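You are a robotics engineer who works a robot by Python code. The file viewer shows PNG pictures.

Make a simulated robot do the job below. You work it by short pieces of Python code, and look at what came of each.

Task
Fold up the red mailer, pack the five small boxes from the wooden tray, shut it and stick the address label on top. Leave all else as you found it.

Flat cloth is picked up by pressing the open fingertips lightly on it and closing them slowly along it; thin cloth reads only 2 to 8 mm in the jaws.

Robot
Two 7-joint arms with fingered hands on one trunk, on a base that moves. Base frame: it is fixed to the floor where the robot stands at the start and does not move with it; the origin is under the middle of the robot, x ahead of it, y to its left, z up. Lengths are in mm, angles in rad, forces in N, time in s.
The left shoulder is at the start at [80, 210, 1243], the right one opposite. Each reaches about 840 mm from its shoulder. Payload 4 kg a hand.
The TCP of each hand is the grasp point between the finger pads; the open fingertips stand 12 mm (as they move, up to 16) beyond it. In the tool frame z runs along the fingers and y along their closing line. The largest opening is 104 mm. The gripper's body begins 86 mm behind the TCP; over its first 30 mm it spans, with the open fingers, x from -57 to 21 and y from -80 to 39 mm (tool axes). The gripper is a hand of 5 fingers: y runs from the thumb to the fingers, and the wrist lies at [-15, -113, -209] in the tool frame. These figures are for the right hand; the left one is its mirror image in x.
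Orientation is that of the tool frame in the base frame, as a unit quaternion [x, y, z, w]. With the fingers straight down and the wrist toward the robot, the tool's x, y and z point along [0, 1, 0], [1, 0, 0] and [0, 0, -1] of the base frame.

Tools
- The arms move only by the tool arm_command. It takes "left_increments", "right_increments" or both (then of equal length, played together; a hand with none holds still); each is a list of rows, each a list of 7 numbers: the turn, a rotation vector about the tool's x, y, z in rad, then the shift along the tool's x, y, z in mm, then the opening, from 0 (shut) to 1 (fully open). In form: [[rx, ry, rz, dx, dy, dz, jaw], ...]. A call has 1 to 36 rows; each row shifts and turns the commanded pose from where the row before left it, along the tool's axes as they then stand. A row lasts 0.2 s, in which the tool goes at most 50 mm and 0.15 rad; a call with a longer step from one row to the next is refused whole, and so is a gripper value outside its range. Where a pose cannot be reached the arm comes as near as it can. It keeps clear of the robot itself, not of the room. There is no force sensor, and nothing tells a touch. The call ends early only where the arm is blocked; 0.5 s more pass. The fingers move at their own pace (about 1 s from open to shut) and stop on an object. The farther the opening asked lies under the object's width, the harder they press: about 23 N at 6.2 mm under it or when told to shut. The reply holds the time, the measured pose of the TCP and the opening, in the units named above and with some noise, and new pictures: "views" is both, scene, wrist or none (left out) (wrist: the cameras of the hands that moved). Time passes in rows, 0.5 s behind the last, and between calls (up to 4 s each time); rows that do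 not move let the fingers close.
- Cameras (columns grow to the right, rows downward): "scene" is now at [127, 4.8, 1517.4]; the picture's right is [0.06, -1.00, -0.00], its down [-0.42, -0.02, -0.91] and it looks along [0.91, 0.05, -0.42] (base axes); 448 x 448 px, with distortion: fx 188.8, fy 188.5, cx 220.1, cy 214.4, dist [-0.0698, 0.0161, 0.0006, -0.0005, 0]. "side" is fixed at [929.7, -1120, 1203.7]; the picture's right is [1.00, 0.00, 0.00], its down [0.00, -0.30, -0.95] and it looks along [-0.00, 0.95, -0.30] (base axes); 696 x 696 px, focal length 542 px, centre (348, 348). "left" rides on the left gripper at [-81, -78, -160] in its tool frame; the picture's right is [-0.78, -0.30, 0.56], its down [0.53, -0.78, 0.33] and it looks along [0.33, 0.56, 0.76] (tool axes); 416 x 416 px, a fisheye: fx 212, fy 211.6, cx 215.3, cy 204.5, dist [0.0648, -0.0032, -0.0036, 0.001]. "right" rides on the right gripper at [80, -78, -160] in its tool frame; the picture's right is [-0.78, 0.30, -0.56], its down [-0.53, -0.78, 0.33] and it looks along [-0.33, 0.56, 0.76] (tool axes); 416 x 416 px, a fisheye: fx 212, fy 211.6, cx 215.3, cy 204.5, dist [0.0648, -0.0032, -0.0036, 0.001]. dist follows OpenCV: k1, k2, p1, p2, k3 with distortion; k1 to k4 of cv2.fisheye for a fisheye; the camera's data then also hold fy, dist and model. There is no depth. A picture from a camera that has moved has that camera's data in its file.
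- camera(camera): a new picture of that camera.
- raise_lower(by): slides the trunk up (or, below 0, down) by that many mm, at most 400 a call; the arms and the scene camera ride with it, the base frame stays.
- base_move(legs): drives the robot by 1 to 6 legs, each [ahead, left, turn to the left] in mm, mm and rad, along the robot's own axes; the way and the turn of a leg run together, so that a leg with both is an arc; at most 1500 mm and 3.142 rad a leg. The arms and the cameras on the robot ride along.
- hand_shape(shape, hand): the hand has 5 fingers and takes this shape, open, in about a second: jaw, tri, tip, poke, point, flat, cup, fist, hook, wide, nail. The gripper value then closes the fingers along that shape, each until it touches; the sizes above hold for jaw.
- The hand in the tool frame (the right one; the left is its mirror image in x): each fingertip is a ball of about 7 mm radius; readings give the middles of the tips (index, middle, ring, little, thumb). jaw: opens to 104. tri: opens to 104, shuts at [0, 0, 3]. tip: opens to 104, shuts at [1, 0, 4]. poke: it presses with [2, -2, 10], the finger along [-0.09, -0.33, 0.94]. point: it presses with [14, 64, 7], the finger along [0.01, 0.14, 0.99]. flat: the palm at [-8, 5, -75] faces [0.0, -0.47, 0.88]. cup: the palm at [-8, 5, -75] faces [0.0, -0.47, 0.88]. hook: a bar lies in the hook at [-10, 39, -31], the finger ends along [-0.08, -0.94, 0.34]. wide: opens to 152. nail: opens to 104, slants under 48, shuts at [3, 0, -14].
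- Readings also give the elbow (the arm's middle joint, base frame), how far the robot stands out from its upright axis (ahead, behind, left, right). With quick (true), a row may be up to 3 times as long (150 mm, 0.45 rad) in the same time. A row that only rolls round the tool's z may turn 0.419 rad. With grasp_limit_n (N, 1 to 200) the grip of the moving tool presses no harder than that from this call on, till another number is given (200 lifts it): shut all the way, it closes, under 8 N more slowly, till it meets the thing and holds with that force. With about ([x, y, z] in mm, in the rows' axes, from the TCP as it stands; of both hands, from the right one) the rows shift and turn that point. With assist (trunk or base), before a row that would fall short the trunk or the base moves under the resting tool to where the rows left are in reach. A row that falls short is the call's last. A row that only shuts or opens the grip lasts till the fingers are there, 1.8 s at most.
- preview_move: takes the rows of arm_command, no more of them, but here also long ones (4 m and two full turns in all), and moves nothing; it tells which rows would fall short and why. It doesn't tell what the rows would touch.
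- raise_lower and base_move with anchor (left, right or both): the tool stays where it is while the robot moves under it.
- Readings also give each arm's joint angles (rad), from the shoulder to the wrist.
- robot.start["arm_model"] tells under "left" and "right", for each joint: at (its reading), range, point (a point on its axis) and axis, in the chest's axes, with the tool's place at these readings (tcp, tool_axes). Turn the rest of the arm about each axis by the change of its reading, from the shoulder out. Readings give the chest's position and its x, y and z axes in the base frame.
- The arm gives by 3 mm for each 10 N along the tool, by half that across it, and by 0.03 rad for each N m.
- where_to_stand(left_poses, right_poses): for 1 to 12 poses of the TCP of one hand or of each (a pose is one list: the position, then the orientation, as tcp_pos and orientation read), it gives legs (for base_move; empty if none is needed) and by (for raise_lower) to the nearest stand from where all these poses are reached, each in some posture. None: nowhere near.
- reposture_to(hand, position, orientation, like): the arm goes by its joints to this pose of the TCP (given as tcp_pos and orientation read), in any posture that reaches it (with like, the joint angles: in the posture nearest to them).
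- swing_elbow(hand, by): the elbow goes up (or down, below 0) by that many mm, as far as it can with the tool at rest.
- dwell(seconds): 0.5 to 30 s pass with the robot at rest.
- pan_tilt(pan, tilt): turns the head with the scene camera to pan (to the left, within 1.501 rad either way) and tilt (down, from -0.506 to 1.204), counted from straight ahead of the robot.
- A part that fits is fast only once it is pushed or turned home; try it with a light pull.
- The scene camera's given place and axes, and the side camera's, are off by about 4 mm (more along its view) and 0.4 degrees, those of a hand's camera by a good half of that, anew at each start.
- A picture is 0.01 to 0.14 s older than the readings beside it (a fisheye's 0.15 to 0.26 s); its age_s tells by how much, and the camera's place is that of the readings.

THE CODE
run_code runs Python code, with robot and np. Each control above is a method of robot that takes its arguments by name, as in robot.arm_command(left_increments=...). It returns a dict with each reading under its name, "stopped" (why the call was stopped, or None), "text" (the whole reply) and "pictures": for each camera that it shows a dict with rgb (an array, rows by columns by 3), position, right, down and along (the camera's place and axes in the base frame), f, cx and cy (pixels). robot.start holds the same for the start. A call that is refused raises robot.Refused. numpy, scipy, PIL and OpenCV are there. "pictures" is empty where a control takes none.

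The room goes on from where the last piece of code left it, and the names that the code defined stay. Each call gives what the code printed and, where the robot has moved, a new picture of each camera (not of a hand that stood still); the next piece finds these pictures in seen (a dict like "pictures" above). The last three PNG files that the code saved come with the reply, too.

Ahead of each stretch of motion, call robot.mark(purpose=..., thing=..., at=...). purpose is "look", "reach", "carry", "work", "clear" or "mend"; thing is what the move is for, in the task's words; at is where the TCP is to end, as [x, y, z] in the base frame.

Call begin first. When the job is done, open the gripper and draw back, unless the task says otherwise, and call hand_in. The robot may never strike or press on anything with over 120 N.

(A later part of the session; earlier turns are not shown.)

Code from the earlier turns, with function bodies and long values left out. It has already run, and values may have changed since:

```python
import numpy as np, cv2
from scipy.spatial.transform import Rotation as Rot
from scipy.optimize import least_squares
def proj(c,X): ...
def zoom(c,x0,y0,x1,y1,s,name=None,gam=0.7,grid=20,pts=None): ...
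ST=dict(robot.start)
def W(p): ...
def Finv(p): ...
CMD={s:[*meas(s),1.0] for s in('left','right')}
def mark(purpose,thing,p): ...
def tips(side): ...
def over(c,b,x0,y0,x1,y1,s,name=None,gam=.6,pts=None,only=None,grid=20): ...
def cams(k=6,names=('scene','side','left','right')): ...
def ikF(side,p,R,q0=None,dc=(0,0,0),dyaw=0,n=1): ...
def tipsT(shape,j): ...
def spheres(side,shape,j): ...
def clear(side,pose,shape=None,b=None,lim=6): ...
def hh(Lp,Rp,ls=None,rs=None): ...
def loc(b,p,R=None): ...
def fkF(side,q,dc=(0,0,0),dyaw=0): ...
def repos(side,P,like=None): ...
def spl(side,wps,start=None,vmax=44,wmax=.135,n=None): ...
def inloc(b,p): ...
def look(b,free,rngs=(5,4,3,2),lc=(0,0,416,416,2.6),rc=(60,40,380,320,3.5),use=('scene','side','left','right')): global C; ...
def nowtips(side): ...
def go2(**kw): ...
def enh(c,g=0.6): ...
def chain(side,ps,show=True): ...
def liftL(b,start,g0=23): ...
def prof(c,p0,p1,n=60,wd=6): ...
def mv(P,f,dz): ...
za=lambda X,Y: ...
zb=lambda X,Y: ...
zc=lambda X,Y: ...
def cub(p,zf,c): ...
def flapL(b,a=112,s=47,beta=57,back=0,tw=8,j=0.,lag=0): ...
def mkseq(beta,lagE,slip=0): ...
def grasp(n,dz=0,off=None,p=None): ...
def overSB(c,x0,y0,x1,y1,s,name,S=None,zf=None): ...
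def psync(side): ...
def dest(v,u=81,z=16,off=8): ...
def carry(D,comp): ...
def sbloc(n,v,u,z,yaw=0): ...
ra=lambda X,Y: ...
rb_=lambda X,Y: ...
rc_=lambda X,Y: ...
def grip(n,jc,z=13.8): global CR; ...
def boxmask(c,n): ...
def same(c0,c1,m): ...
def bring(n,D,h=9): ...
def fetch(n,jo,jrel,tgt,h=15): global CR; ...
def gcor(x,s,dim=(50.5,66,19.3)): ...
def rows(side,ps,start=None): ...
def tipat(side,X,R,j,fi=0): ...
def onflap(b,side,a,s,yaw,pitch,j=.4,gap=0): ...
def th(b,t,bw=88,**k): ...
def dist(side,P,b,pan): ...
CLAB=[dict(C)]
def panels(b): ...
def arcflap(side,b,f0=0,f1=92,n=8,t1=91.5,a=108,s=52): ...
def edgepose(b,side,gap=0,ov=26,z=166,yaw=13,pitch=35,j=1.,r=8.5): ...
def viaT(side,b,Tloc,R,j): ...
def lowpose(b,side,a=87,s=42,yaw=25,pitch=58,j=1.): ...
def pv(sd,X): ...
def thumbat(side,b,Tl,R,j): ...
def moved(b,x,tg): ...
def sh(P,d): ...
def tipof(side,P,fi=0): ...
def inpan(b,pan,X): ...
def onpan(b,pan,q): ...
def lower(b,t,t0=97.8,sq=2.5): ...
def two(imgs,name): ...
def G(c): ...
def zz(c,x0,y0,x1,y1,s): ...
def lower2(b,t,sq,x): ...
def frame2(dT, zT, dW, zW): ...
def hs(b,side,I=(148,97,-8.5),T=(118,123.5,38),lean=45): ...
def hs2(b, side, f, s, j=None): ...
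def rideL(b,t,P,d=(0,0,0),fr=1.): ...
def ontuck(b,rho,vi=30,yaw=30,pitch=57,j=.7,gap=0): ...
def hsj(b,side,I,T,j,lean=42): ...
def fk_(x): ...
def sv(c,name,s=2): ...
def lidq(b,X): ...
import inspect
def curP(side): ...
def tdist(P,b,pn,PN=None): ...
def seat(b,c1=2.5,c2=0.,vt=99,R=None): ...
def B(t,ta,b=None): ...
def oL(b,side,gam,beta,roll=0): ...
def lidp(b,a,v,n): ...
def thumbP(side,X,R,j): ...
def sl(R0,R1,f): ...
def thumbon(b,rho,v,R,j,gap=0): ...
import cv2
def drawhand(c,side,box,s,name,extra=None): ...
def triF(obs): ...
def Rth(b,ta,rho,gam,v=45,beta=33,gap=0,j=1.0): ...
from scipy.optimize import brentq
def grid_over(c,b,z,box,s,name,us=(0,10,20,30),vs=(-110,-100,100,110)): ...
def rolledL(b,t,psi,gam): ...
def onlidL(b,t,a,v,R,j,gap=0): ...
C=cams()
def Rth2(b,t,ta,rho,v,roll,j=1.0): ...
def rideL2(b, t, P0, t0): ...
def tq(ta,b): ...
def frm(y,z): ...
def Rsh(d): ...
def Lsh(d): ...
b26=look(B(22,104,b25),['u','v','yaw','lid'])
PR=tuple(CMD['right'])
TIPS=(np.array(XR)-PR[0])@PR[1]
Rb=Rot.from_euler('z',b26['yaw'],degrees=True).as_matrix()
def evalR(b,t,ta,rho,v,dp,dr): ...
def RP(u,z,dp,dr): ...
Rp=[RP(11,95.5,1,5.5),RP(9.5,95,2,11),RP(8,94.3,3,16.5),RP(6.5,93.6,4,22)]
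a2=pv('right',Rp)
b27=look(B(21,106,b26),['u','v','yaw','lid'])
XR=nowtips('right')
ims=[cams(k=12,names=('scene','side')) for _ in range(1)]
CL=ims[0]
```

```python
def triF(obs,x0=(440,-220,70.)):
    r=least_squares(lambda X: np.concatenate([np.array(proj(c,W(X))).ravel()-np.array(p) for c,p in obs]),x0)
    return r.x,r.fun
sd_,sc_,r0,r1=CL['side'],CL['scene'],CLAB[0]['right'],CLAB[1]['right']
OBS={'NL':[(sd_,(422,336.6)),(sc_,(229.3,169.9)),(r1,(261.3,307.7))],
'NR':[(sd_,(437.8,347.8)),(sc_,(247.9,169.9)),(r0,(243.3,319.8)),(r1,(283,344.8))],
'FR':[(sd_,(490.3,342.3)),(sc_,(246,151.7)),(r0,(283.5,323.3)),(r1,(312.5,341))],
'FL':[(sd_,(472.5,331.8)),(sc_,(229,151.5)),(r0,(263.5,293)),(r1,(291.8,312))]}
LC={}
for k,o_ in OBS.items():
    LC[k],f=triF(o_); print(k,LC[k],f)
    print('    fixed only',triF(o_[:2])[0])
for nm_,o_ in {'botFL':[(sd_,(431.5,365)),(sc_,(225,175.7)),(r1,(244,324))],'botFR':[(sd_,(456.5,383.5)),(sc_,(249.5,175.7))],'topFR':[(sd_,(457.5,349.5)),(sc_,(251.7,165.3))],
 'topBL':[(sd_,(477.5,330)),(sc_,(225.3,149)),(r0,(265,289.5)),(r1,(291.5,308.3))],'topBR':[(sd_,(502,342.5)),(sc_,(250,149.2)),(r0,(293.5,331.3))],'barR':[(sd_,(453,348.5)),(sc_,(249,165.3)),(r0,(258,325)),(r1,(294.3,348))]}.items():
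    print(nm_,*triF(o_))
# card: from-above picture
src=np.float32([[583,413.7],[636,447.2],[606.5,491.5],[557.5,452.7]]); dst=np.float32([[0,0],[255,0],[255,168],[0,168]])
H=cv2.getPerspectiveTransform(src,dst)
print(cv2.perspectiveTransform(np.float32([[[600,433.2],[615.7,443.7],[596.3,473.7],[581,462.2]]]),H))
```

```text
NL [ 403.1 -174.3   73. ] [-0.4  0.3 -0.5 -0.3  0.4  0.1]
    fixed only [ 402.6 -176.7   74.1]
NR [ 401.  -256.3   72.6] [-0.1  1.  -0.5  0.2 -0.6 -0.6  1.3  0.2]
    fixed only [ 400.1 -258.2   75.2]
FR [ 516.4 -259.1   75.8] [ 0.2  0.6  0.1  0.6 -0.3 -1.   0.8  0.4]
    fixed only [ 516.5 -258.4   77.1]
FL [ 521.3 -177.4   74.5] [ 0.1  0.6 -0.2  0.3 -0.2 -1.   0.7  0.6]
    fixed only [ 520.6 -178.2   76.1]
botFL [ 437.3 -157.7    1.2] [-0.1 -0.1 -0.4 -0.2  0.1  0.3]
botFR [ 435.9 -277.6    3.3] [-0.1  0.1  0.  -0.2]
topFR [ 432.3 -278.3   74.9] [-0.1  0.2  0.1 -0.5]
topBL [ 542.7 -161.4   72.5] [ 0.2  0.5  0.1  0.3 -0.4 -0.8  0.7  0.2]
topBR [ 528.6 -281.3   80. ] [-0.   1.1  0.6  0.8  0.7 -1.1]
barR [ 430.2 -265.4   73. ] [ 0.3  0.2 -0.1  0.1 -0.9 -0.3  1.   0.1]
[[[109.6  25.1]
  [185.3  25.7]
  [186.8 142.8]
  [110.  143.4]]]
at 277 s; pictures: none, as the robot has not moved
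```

```python
psync('left'); psync('right')
PL=tuple(CMD['left']); PR=tuple(CMD['right'])
b27=B(13.7,100,b27)
bC=B(0,92,b27)
Rb=Rot.from_euler('z',b27['yaw'],degrees=True).as_matrix()
RB=PL[1]
def Li(p,j=0.85,R=None): return tipat('left',np.array(loc(b27,p)),RB if R is None else R,j,0)
Lp=spl('left',[Li((174,71,92)),Li((125,71,122)),Li((50,68,128))],n=6)
Lp+=[Li(p) for p in [(33,66,116),(29.5,66,102),(27.5,66,90),(27,66,83),(27,66,80),(27,66,80)]]
Lp+=[Li((29,67,98))]+spl('left',[Li((45,80,135),0.55),Li((75,95,150),0.15)],start=Li((29,67,98)),n=4)
bLab={'yaw':-1.5}
RLab=oL(bLab,'right',29,21)
GP=np.array([412.,-215.5,73.5])-RLab@np.array([0,0,3.])
JO=0.36
pre=(GP-np.array([34,8,-4]),RLab,JO)
R1=sl(PR[1],RLab,0.12)
Rw=[(PR[0]+np.array([-14,-3,22]),R1,1.0),(np.array([175,-50,185.]),sl(PR[1],RLab,0.45),0.9),(np.array([265,-195,165.]),sl(PR[1],RLab,0.9),0.55),(np.array([345,-228,100.]),RLab,JO),pre]
Rp=spl('right',Rw,n=len(Lp)-2); Rp+=[Rp[-1]]*2
print(len(Lp),len(Rp))
for i,(l,r_) in enumerate(zip(Lp,Rp)):
    bb=b27 if i<8 else bC
    print(i,inloc(b27,tipof('left',l,0)),clear('left',l,'jaw',bb,lim=8),'|',r_[0],round(r_[2],2),clear('right',r_,'jaw',bb,lim=18))
hh(Lp,Rp)
print(pv('left',Lp)); print(pv('right',Rp+[(GP,RLab,JO)]))
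print(clear('right',(GP,RLab,JO),'jaw',bC,lim=40), GP+RLab@np.array([-15,-113,-209]), GP+RLab@np.array([80,-78,-160]))
```

```text
17 17
0 [162.9 116.6  77.3] {'bw': ('f1tip', -7), 'lid': ('f0tip', -5), 'beL': ('thtip', -4), 'dL': ('f0tip', -6), 'oL': ('thtip', -1), 'sL': ('thtip', -6), 'iL': ('thtip', -6)} | [166.8  -6.2 145.8] 1.0 {}
1 [144.1 116.8  95.3] {'lid': ('thtip', 3), 'dL': ('thtip', 3), 'sL': ('thtip', 8), 'iL': ('thtip', 8)} | [168.3 -17.4 165.5] 0.96 {}
2 [119.  116.8 104.6] {'lid': ('thtip', 6), 'dL': ('thtip', 6)} | [172.  -36.8 181.3] 0.92 {}
3 [ 92.5 115.9 108.5] {'lid': ('thtip', 4), 'dL': ('thtip', 4)} | [177.8 -59.4 184.9] 0.87 {}
4 [ 65.8 114.9 110.8] {'lid': ('thtip', -1), 'dL': ('thtip', -1)} | [188.2 -85.7 183.5] 0.81 {}
5 [ 39.1 113.6 111.6] {'lid': ('thtip', -6), 'dL': ('thtip', -6)} | [ 200.8 -111.   181.3] 0.76 {}
6 [ 22.1 111.6  99.6] {'lid': ('f0d', -8), 'tuck': ('f0d', 5), 'dL': ('thtip', -8)} | [ 215.  -135.4  178.4] 0.71 {}
7 [ 18.6 111.6  85.6] {'lid': ('f0d', -9), 'tuck': ('f0d', 2), 'feL': ('thtip', 4), 'dL': ('thtip', -7), 'oL': ('thtip', 5), 'sL': ('thtip', 0), 'iL': ('thtip', 0)} | [ 230.7 -158.7  174.8] 0.66 {}
8 [ 16.6 111.6  73.6] {'lid': ('f2tip', -4), 'tuck': ('f0tip', 4), 'feL': ('thd', -1), 'dL': ('thtip', -8), 'oL': ('thd', -4), 'sL': ('thd', -4), 'iL': ('thtip', -3)} | [ 248.4 -180.3  170.1] 0.6 {}
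9 [ 16.1 111.6  66.6] {'fw': ('thd', 7), 'lid': ('f1d', -7), 'tuck': ('f0tip', 3), 'feL': ('thd', -8), 'dL': ('thtip', -8), 'oL': ('thd', -8), 'sL': ('thd', -9), 'iL': ('thd', -5)} | [ 269.4 -198.   163.2] 0.54 {}
10 [ 16.1 111.6  63.6] {'fw': ('thd', 7), 'lid': ('f2d', -8), 'tuck': ('f0tip', 3), 'feL': ('thd', -9), 'dL': ('thtip', -8), 'oL': ('thd', -8), 'sL': ('f3tip', -7), 'iL': ('f3tip', -7)} | [ 290.1 -210.9  149. ] 0.49 {}
11 [ 16.1 111.6  63.6] {'fw': ('thd', 7), 'lid': ('f2d', -8), 'tuck': ('f0tip', 3), 'feL': ('thd', -9), 'dL': ('thtip', -8), 'oL': ('thd', -8), 'sL': ('f3tip', -7), 'iL': ('f3tip', -7)} | [ 309.8 -220.4  131. ] 0.44 {}
12 [ 18.1 112.6  81.6] {'lid': ('thtip', -6), 'tuck': ('f0tip', 6), 'feL': ('thtip', 1), 'dL': ('thtip', -6), 'oL': ('thtip', 3), 'sL': ('thtip', -3), 'iL': ('thtip', -3)} | [ 330.1 -226.5  112.2] 0.39 {}
13 [ 24.8 111.4 103.3] {} | [ 352.3 -227.8   94.7] 0.36 {}
14 [ 36.5 109.7 122.6] {} | [ 375.5 -224.5   78.9] 0.36 {'oR': ('cam', 16), 'sR': ('cam', 16)}
15 [ 53.1 106.7 137.4] {} | [ 375.5 -224.5   78.9] 0.36 {'oR': ('cam', 16), 'sR': ('cam', 16)}
16 [ 73.1 103.1 147.1] {} | [ 375.5 -224.5   78.9] 0.36 {'oR': ('cam', 16), 'sR': ('cam', 16)}
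hand-hand (122, 2, 'f0p', 'thtip')
every row is in reach
right hand would fall short: row 10, 11, 12, 13 (row 10: joint 7 at its end (1 is at the shoulder); short by 27.0 mm and 0.052 rad; another posture of the arm reaches the last pose; with assist the robot looks for a place from whi
{'TABLE': ('wrist', 27), 'lid': ('cam', 17), 'feR': ('cam', 14), 'beR': ('cam', 22), 'dR': ('cam', 17), 'oR': ('cam', 6), 'sR': ('cam', 6), 'iR': ('cam', 12)} [ 186.5 -299.6   68. ] [ 216.5 -194.1   93. ]
at 277 s; pictures: scene, side
```

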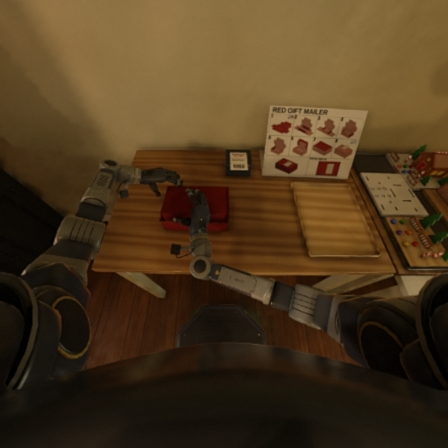

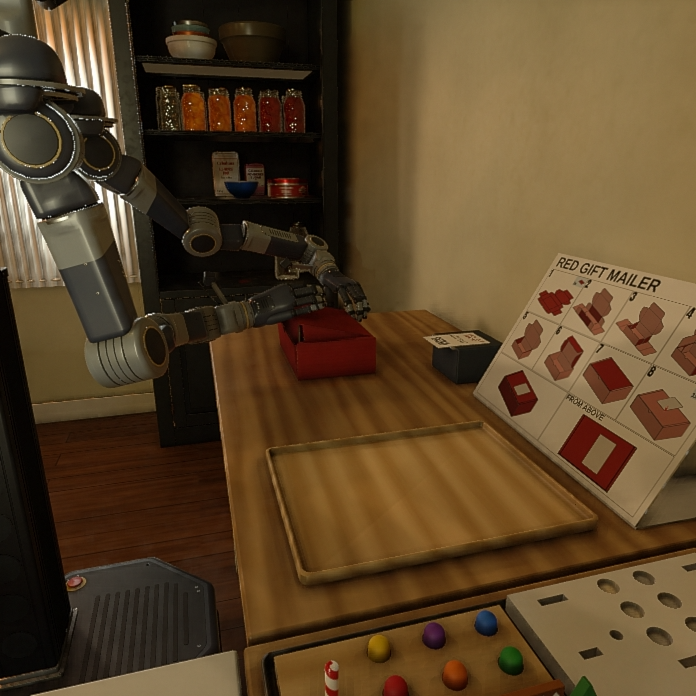

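```python
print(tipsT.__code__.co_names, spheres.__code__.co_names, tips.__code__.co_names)
print(tipsT('jaw',0.85)); print(tipsT('jaw',0.0))
P=Li((27,66,80)); print(P[0],P[2],inloc(b27,tipof('left',P,0)))
print(Lp[10][0],Lp[10][2])
```

```text
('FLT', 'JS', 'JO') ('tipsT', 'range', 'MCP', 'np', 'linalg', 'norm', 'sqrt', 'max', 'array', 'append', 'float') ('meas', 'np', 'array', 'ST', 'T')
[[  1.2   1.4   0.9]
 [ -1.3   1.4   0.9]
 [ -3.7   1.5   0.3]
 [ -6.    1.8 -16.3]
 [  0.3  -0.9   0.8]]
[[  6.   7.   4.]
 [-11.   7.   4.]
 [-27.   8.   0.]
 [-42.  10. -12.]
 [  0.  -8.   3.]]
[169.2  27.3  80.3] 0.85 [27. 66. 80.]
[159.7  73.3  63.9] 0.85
at 277 s; pictures: none, as the robot has not moved
```

```python
JO=np.array([[6,59,3],[-11,59,4],[-28,60,0],[-43,57,-19],[0,-60,2]],float)
print(tipsT('jaw',0.85))
jo=0.38
def labplan(gam,beta,n=None):
    RLab=oL(bLab,'right',gam,beta)
    pp=np.array([430-14.5*np.cos(np.radians(gam)),-213.,73.5+14.5*np.sin(np.radians(gam))])
    GP=pp-RLab@np.array([0,0,3.])
    pre=(GP-np.array([28,10,-1]),RLab,jo)
    Rw=[(PR[0]+np.array([-14,-3,22]),sl(PR[1],RLab,0.15),1.0),(np.array([175,-55,185.]),sl(PR[1],RLab,0.55),0.9),(np.array([265,-200,165.]),sl(PR[1],RLab,0.95),0.55),(np.array([350,-232,102.]),RLab,jo),pre]
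    return spl('right',Rw,n=n),GP,RLab
for gam,beta in [(30,30),(28,35),(33,28),(26,38)]:
    Rp,GP,RLab=labplan(gam,beta)
    print(gam,beta,len(Rp),pv('right',Rp+[(GP,RLab,jo),(GP+np.array([12,0,48]),RLab,0)])[:230])
    print('   ',clear('right',(GP,RLab,jo),'jaw',bC,lim=30), GP+RLab@np.array([-15,-113,-209]))
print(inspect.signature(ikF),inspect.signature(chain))
```

```text
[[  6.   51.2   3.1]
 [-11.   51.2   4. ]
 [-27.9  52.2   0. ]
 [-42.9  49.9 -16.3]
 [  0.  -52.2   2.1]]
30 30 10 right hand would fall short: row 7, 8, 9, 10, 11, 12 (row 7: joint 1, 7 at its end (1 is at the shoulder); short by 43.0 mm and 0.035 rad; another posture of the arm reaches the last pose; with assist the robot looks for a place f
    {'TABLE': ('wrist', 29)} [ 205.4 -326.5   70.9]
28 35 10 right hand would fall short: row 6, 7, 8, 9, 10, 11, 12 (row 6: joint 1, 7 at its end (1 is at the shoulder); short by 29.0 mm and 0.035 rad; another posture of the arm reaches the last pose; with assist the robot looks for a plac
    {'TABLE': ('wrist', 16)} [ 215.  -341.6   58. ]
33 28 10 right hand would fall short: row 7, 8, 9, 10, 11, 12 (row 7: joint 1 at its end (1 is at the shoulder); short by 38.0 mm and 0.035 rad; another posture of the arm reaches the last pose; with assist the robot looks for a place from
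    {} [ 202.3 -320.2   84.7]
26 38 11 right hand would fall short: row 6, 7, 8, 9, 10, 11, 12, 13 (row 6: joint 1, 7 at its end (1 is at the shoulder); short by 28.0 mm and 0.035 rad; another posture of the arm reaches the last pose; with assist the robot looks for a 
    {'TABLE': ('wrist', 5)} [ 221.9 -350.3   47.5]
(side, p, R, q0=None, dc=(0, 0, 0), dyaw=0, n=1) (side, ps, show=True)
at 277 s; pictures: scene, side
```

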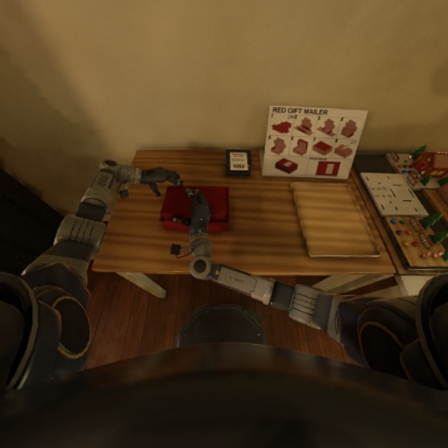

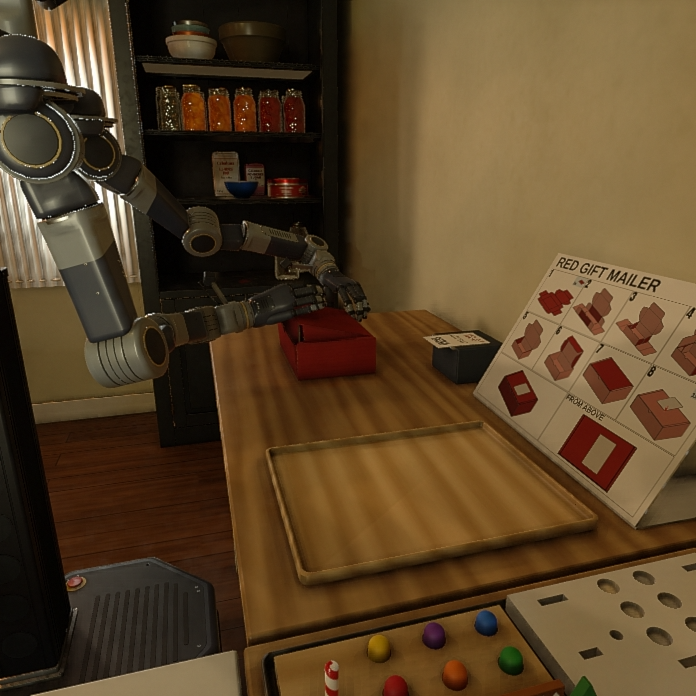

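```python
Rp,GP,RLab=labplan(30,25)
print(pv('right',Rp))
np.set_printoptions(precision=2)
try: chain('right',Rp+[(GP,RLab,jo)])
except Exception as e: print('ERR',e)
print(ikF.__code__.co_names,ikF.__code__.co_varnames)
out=ikF('right',GP,RLab,n=25); print(out)
print(ST['trunk travel left (down, up)'], ST['robot x, y, heading'], ST['stands out'])
```

```text
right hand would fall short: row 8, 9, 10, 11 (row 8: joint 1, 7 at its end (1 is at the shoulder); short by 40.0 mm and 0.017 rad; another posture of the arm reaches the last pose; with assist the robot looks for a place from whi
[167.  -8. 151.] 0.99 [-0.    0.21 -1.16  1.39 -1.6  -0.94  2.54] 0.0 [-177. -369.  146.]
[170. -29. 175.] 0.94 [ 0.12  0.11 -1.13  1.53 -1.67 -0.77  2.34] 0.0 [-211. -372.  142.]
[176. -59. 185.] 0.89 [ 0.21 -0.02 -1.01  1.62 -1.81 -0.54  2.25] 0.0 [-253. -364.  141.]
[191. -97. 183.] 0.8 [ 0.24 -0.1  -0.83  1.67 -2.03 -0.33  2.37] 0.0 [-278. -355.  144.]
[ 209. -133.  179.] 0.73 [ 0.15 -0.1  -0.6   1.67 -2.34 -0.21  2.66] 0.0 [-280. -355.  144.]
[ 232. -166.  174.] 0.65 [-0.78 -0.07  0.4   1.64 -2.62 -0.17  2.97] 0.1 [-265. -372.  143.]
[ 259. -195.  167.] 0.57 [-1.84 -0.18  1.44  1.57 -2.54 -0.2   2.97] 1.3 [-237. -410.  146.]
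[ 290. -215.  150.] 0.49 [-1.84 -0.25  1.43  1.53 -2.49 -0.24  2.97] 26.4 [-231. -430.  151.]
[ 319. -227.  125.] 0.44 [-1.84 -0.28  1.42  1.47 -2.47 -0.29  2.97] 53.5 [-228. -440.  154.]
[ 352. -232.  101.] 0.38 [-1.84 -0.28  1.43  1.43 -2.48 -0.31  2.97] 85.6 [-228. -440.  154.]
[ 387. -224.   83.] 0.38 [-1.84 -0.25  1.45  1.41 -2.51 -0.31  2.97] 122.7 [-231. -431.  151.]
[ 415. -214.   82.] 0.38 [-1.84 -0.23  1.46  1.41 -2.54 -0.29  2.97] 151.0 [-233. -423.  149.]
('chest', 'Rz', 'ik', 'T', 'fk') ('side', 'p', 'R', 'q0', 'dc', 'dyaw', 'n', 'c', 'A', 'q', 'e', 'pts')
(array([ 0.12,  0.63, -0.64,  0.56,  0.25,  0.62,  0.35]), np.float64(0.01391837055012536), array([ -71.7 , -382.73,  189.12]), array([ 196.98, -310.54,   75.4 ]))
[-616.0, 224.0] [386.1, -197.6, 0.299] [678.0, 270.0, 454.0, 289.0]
at 277 s; pictures: scene, side
```

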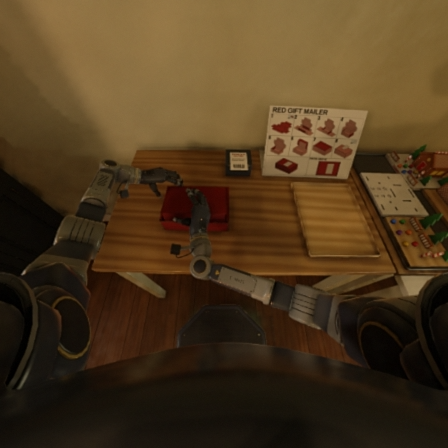

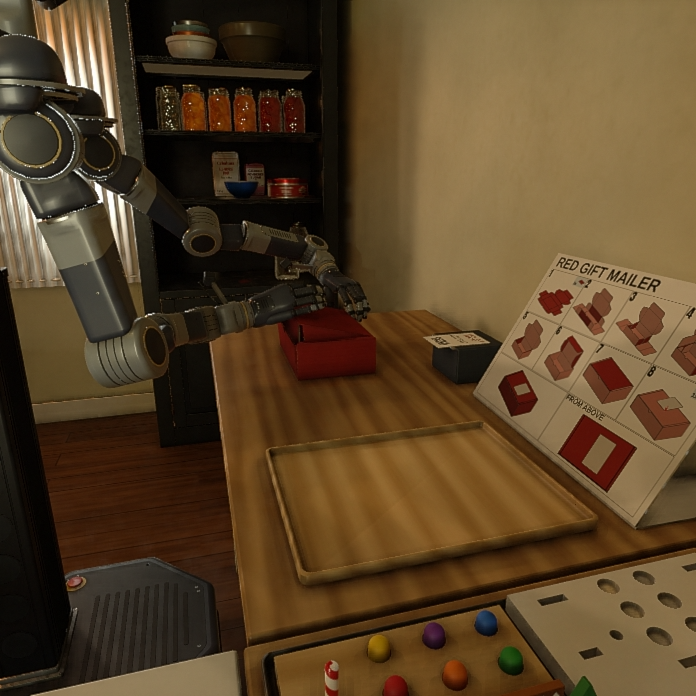

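```python
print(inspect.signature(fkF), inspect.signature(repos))
Rp,GP,RLab=labplan(30,24)
pre=(GP-np.array([28,10,-1]),RLab,jo)
qa=ikF('right',PR[0]+np.array([-14,-8,42]),sl(PR[1],RLab,0.4),q0=np.array(ST['right_joint angles']))[0]
qb=ikF('right',pre[0]+np.array([-30,-8,20]),RLab,q0=np.array([0.12,0.63,-0.64,0.56,0.25,0.62,0.35]))[0]
print(qa,qb)
print(fkF('right',qa)[:2])
for f in np.linspace(0,1,9):
    q=qa+(qb-qa)*f; o_=fkF('right',q); p,R=o_[0],o_[1]
    print(round(f,2),p,'y',R[:,1],'z',R[:,2],clear('right',(p,R,0.6),'jaw',b27,lim=15))
```

```text
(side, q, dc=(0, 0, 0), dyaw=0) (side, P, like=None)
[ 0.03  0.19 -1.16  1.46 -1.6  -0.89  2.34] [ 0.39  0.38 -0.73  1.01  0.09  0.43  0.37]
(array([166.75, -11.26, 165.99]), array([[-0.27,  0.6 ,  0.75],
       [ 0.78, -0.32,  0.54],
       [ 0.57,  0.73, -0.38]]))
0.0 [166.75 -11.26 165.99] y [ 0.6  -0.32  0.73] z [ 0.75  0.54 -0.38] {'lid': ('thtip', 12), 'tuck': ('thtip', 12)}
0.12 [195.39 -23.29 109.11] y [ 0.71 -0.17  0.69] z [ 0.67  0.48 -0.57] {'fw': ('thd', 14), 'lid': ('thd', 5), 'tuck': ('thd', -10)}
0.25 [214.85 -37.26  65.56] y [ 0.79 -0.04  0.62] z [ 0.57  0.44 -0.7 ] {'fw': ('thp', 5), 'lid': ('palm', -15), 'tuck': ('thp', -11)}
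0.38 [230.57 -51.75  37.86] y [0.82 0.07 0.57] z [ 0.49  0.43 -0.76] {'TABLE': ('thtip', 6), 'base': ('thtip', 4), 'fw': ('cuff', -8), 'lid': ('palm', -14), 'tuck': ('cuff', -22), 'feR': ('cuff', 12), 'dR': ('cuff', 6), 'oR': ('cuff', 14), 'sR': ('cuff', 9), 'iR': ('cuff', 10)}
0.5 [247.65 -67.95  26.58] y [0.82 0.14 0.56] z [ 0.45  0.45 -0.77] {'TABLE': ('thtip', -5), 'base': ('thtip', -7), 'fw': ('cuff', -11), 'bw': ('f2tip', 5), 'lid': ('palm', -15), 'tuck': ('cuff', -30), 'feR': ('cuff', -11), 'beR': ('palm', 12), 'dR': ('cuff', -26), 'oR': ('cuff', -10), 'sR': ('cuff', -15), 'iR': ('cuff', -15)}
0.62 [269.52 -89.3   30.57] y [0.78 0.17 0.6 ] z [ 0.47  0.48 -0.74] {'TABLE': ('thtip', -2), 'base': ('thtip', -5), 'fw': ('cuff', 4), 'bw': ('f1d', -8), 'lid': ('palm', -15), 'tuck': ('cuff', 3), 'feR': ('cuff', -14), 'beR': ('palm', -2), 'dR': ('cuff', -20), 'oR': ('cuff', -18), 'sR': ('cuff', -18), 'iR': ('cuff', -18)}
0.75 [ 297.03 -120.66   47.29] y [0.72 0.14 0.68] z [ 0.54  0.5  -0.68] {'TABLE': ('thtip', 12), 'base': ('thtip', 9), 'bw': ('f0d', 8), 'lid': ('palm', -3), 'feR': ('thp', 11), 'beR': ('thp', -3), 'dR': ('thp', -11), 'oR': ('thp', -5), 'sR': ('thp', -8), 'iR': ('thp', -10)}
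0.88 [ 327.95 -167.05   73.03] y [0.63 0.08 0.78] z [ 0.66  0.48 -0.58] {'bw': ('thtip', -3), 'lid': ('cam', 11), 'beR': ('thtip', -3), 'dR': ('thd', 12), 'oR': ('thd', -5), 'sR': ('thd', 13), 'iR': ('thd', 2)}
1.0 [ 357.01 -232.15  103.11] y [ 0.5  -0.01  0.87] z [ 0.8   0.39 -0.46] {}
at 277 s; pictures: none, as the robot has not moved
```

```python
q0=np.array(ST['right_joint angles'])
qp=ikF('right',pre[0],RLab,q0=qb)[0]
Rw=[(PR[0]+np.array([-14,-3,22]),PR[1],1.0),(np.array([175,-45,188.]),PR[1],0.9),(np.array([270,-190,168.]),PR[1],0.55),(np.array([352,-232,104.]),PR[1],jo),(pre[0],PR[1],jo)]
N=15
base=spl('right',Rw,n=N)
def blend(base,g):
    out=[];qs=[]
    for P,f in zip(base,g):
        qi=q0+(qp-q0)*f
        def res(x):
            q=np.r_[x,qi[4:]]; o_=fkF('right',q); return np.r_[o_[0]-P[0],3*(x[0]-qi[0]),3*(x[2]-qi[2])]
        x=least_squares(res,qi[:4]).x; q=np.r_[x,qi[4:]]; o_=fkF('right',q); out.append((P[0],o_[1],P[2])); qs.append(q)
    return out,qs
g=np.interp(np.arange(1,N+1),[0,1,3,13,N],[0,0.03,0.15,0.93,1])
Rp,qs=blend(base,g)
dR=PR[1].T@fkF('right',q0)[1]; print('model offset deg',np.degrees(Rot.from_matrix(dR).magnitude()))
Rp[-1]=pre
prevR=PR[1]
for P,q in zip(Rp,qs):
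    print(P[0],q,'z',P[1][:,2],round(Rot.from_matrix(prevR.T@P[1]).magnitude(),3),clear('right',P,'jaw',b27,lim=15)); prevR=P[1]
print(pv('right',Rp+[(GP,RLab,jo)]))
```

```text
model offset deg 0.5624937434103955
[166.78  -6.55 147.18] [-0.05  0.22 -1.13  1.39 -1.51 -0.96  2.67] z [ 0.71  0.64 -0.3 ] 0.086 {}
[169.14 -20.39 171.18] [-0.    0.16 -1.07  1.54 -1.41 -0.87  2.53] z [ 0.68  0.66 -0.32] 0.077 {}
[174.17 -41.96 187.62] [ 0.05  0.09 -1.    1.65 -1.3  -0.78  2.38] z [ 0.67  0.67 -0.33] 0.056 {}
[183.56 -68.25 187.34] [ 0.11  0.03 -0.92  1.73 -1.17 -0.65  2.19] z [ 0.65  0.67 -0.38] 0.051 {}
[195.89 -93.31 185.56] [ 0.17 -0.01 -0.84  1.76 -1.03 -0.53  2.01] z [ 0.63  0.66 -0.4 ] 0.037 {}
[ 209.98 -117.36  183.02] [ 0.22 -0.03 -0.77  1.77 -0.89 -0.41  1.82] z [ 0.63  0.65 -0.42] 0.049 {}
[ 225.5  -140.43  179.78] [ 0.27 -0.03 -0.71  1.74 -0.75 -0.29  1.63] z [ 0.63  0.64 -0.43] 0.065 {}
[ 242.47 -162.31  175.77] [ 0.31 -0.01 -0.66  1.69 -0.62 -0.17  1.44] z [ 0.65  0.63 -0.43] 0.08 {}
[ 261.26 -182.39  170.67] [ 0.34  0.03 -0.62  1.62 -0.48 -0.05  1.25] z [ 0.68  0.6  -0.42] 0.092 {}
[ 281.79 -199.31  162.29] [ 0.36  0.08 -0.59  1.51 -0.34  0.07  1.06] z [ 0.71  0.58 -0.41] 0.098 {}
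[ 301.01 -213.22  147.51] [ 0.36  0.14 -0.58  1.38 -0.21  0.19  0.88] z [ 0.73  0.54 -0.41] 0.093 {}
[ 320.11 -224.07  130.19] [ 0.35  0.21 -0.58  1.24 -0.07  0.31  0.69] z [ 0.77  0.5  -0.4 ] 0.096 {}
[ 340.57 -230.9   112.42] [ 0.32  0.29 -0.6   1.08  0.07  0.43  0.5 ] z [ 0.8   0.45 -0.4 ] 0.107 {}
[ 363.55 -230.97   96.65] [ 0.28  0.39 -0.62  0.93  0.13  0.49  0.41] z [ 0.8   0.42 -0.43] 0.088 {}
[ 387.04 -224.16   83.12] [ 0.23  0.5  -0.65  0.76  0.19  0.54  0.33] z [ 0.8   0.39 -0.46] 0.103 {}
every row is in reach
at 277 s; pictures: scene, side
```

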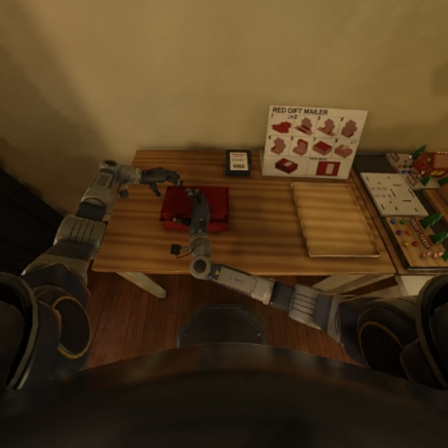

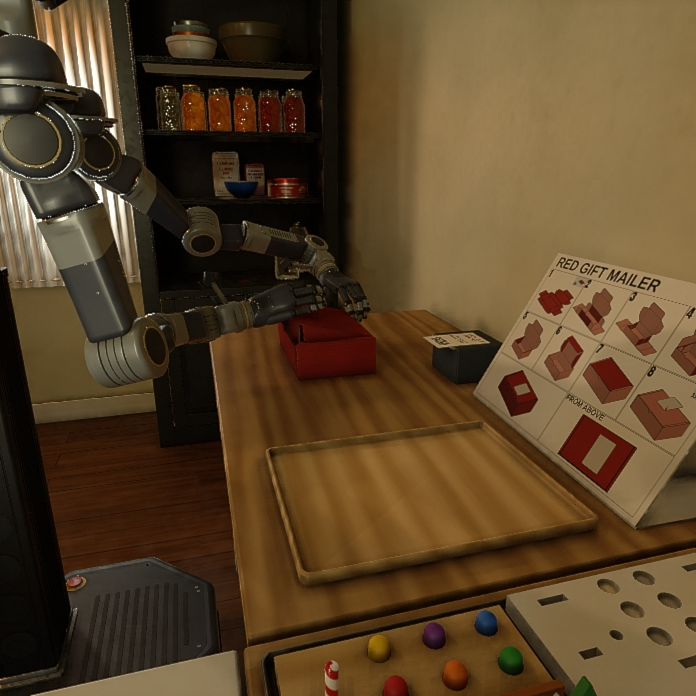

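```python
Lp=spl('left',[Li((176,71,94)),Li((128,71,124)),Li((50,68,130))],n=8)
Lp+=[Li(p) for p in [(35,66,119),(31,66,108),(29,66,97),(27.5,66,88),(27,66,83),(27,66,80),(27,66,80)]]
Rp[0]=(Rp[0][0],Rp[0][1],1.0); Rp[1]=(Rp[1][0],Rp[1][1],1.0)
assert len(Lp)==len(Rp)==15
for i,l in enumerate(Lp): print(i,inloc(b27,tipof('left',l,0)),clear('left',l,'jaw',b27 if i<9 else bC,lim=8))
hh(Lp,Rp)
a1=pv('left',Lp); a2=pv('right',Rp); print(a1,a2)
```

```text
0 [175.89  71.08  87.4 ] {'bw': ('f0tip', 6), 'lid': ('f0tip', 6)}
1 [169.09  71.1  105.75] {}
2 [151.58  71.23 116.53] {}
3 [132.1   71.1  123.22] {}
4 [111.7   70.49 126.24] {}
5 [ 91.18  69.79 128.32] {}
6 [ 70.61  68.98 129.58] {}
7 [ 50.  68. 130.] {}
8 [ 35.  66. 119.] {'lid': ('f0tip', 1)}
9 [ 31.  66. 108.] {}
10 [29. 66. 97.] {}
11 [27.5 66.  88. ] {'lid': ('f1tip', 0)}
12 [27. 66. 83.] {'lid': ('f1tip', -5)}
13 [27. 66. 80.] {'lid': ('f1tip', -8)}
14 [27. 66. 80.] {'lid': ('f1tip', -8)}
hand-hand (122, 0, 'f0d', 'f1tip')
every row is in reach every row is in reach
at 277 s; pictures: scene, side
```

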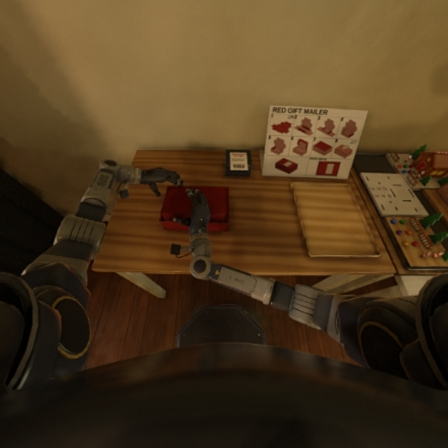

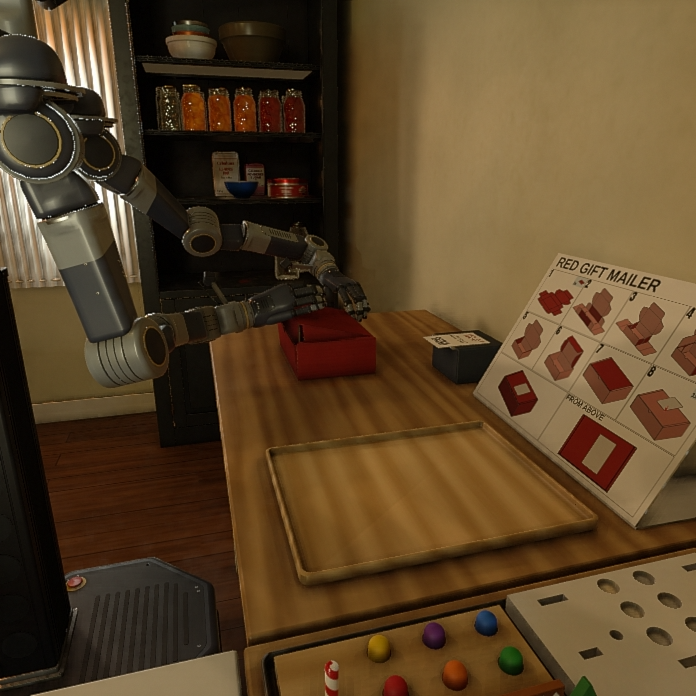

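```python
Lp=Lp[:11]+[Li(p) for p in [(27.5,66,89),(27,66,84.5),(27,66,82),(27,66,82)]]
mark('work','lid of the red mailer',Lp[-1][0])
go2(L=Lp,R=Rp)
b28=look(B(0,92,b27),['u','v','yaw','lid'])
print({k:round(b28[k],1) for k in ['u','v','yaw','lid','tuck']})
print([inloc(b28,t) for t in nowtips('left')])
zoom(C['side'],260,270,520,400,4.5,name='a.png')
zoom(C['right'],130,140,330,340,5,name='b.png',grid=10)
```

```text
t 280.9
left p [156.9  72.9  65.5] err [-2.8 -0.7 -0.3] rot [-1.   0.6  0.1] w 89.1 jaw q [1.091, 0.565, -0.963, 1.286, 1.492, -1.513, -1.443] el [-175.  209.  178.]
right p [ 390.4 -225.9   83.7] err [ 3.4 -1.7  0.6] rot [-0.6 -0.1  0.3] w 40.1 wide q [-0.113, 0.456, 0.059, 0.759, -0.464, 0.574, 0.625] el [-119. -338.  163.]
{'u': '138.3±0.5', 'v': '-41.9±0.6', 'yaw': '-1.2±0.3', 'lid': '87.0±0.9'} {'scene': 231, 'side': 61, 'left': 83, 'right': 24} med 0.52
{'u': 138.3, 'v': -41.9, 'yaw': -1.2, 'lid': 87.0, 'tuck': 92}
[array([25.55, 66.3 , 78.  ]), array([41.88, 69.01, 78.  ]), array([56.4 , 76.38, 81.  ]), array([69.37, 89.37, 94.  ]), array([ -0.55, 158.73,  41.  ])]
at 281 s; pictures: scene, right, left, side, c.png, a.png, b.png
```

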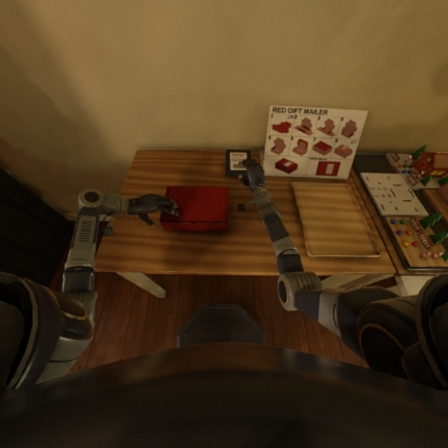

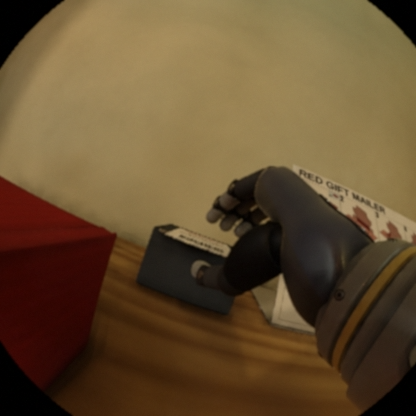

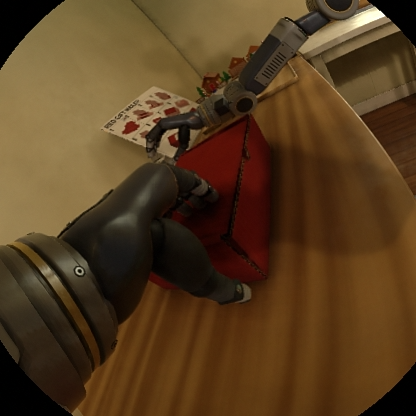

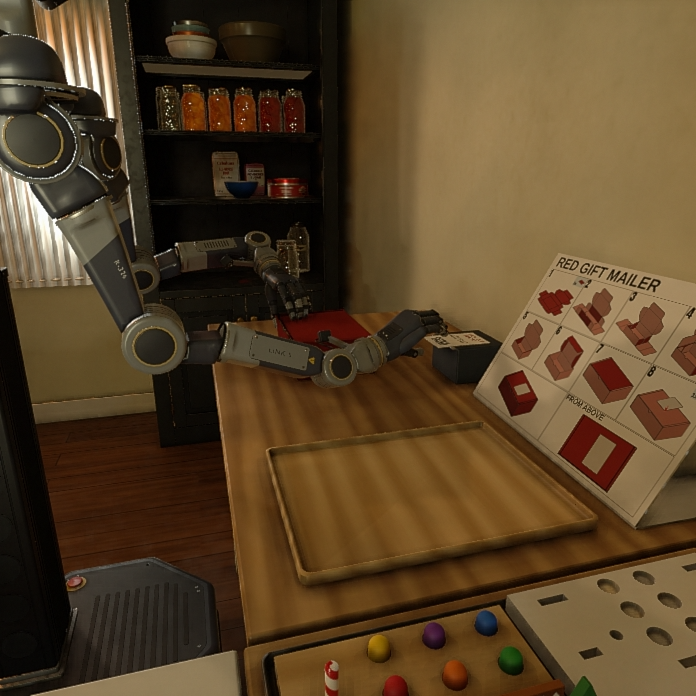

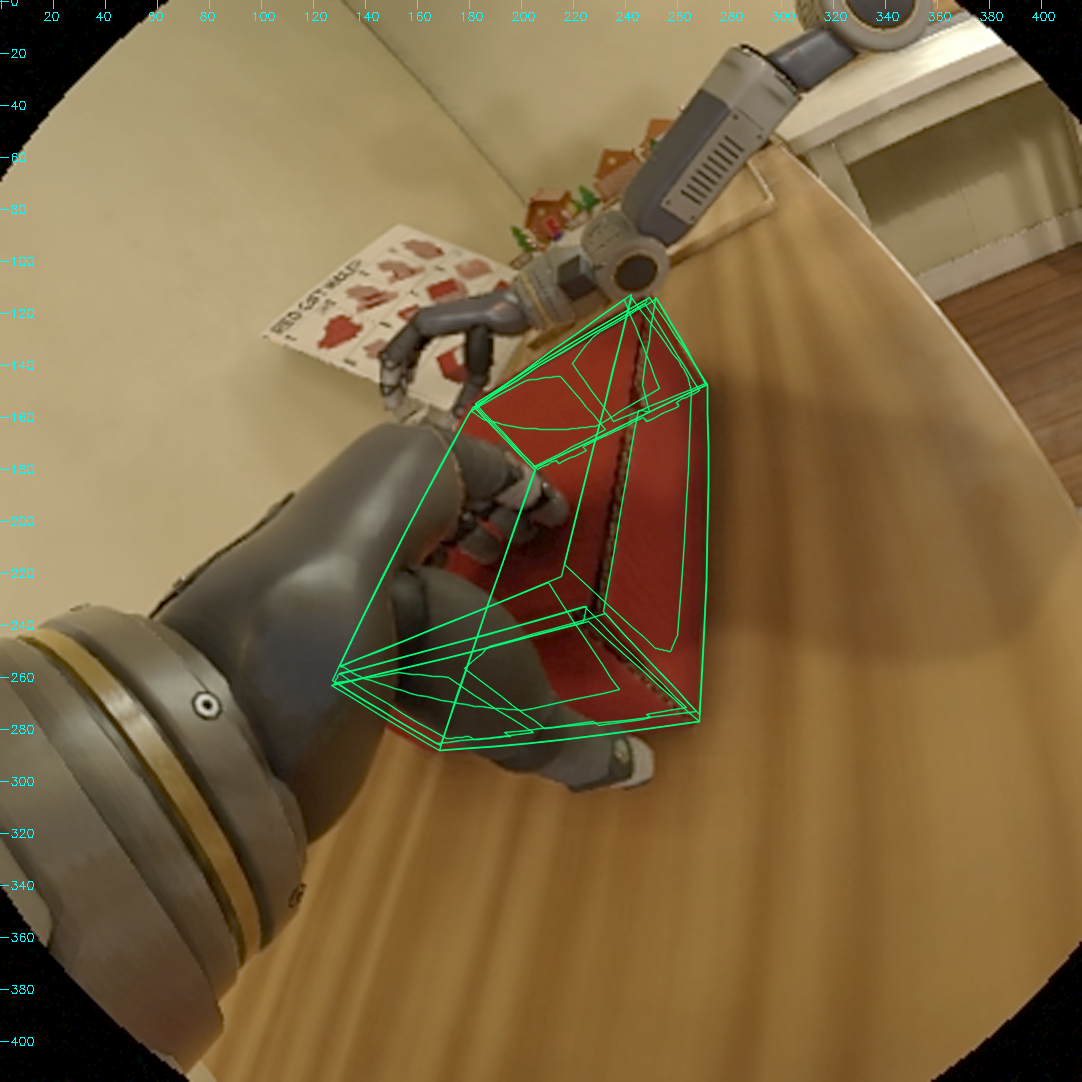

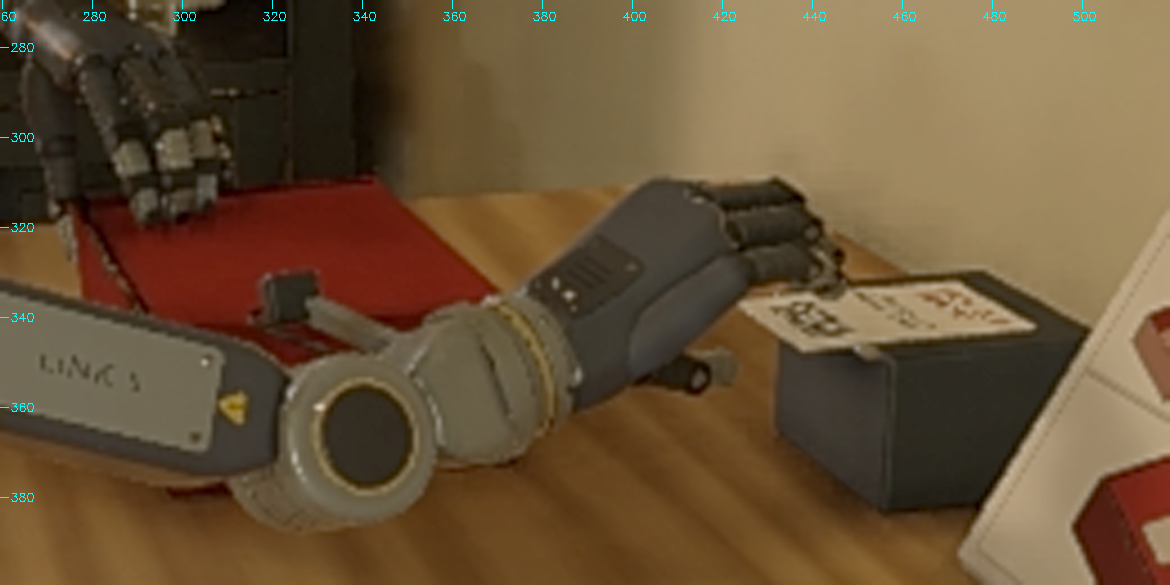

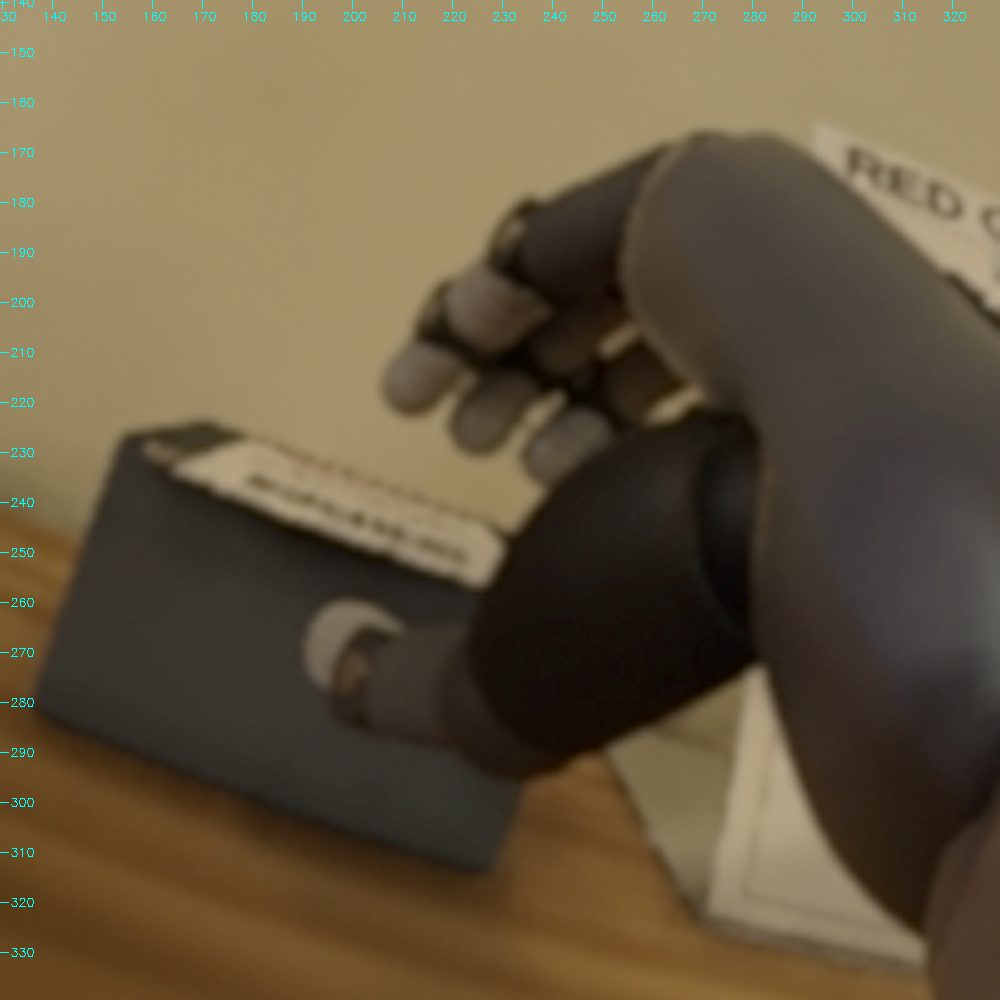

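```python
np.set_printoptions(precision=1)
C=cams(k=8)
XR=nowtips('right'); print(XR)
for k,X in LC.items(): print(k,[np.array(proj(C[c],W(X))).ravel() for c in ('right','side','scene','left')])
for i in (0,1,2,4): print(i,[np.array(proj(C[c],W(XR[i]))).ravel() for c in ('right','side','scene','left')])
zoom(C['side'],400,305,480,375,13,name='a.png',grid=5)
zoom(C['left'],130,105,200,175,14,name='b.png',grid=5)
zoom(C['left'],180,100,290,290,5.5,name='c.png',grid=10)
```

```text
[[ 404.4 -218.5  107. ]
 [ 410.  -234.8  103. ]
 [ 412.3 -251.2  102. ]
 [ 409.  -269.   106. ]
 [ 378.  -223.1   58. ]]
NL [array([157.7, 232.9]), array([421.6, 336.9]), array([228.8, 169.7]), array([154.4, 175.5])]
NR [array([234.7, 261.3]), array([437.7, 348.8]), array([247.4, 170.1]), array([166.7, 156.3])]
FR [array([226.5, 244.4]), array([490.5, 342.9]), array([246. , 152.4]), array([141.8, 172.8])]
FL [array([176.5, 227. ]), array([472.6, 332.4]), array([228.8, 151.8]), array([129.2, 192.1])]
0 [array([210.7, 216.3]), array([432. , 326.8]), array([239.4, 163.6]), array([151.2, 155.6])]
1 [array([224.1, 225.3]), array([437.9, 330.7]), array([243. , 163.5]), array([153.5, 154.2])]
2 [array([238.2, 231.3]), array([442.6, 333.3]), array([246.8, 163.3]), array([155.6, 151.5])]
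4 [array([197.7, 269.8]), array([419.7, 351.7]), array([239.9, 176.2]), array([172.1, 163.4])]
at 281 s; pictures: scene, side, a.png, b.png, c.png
```

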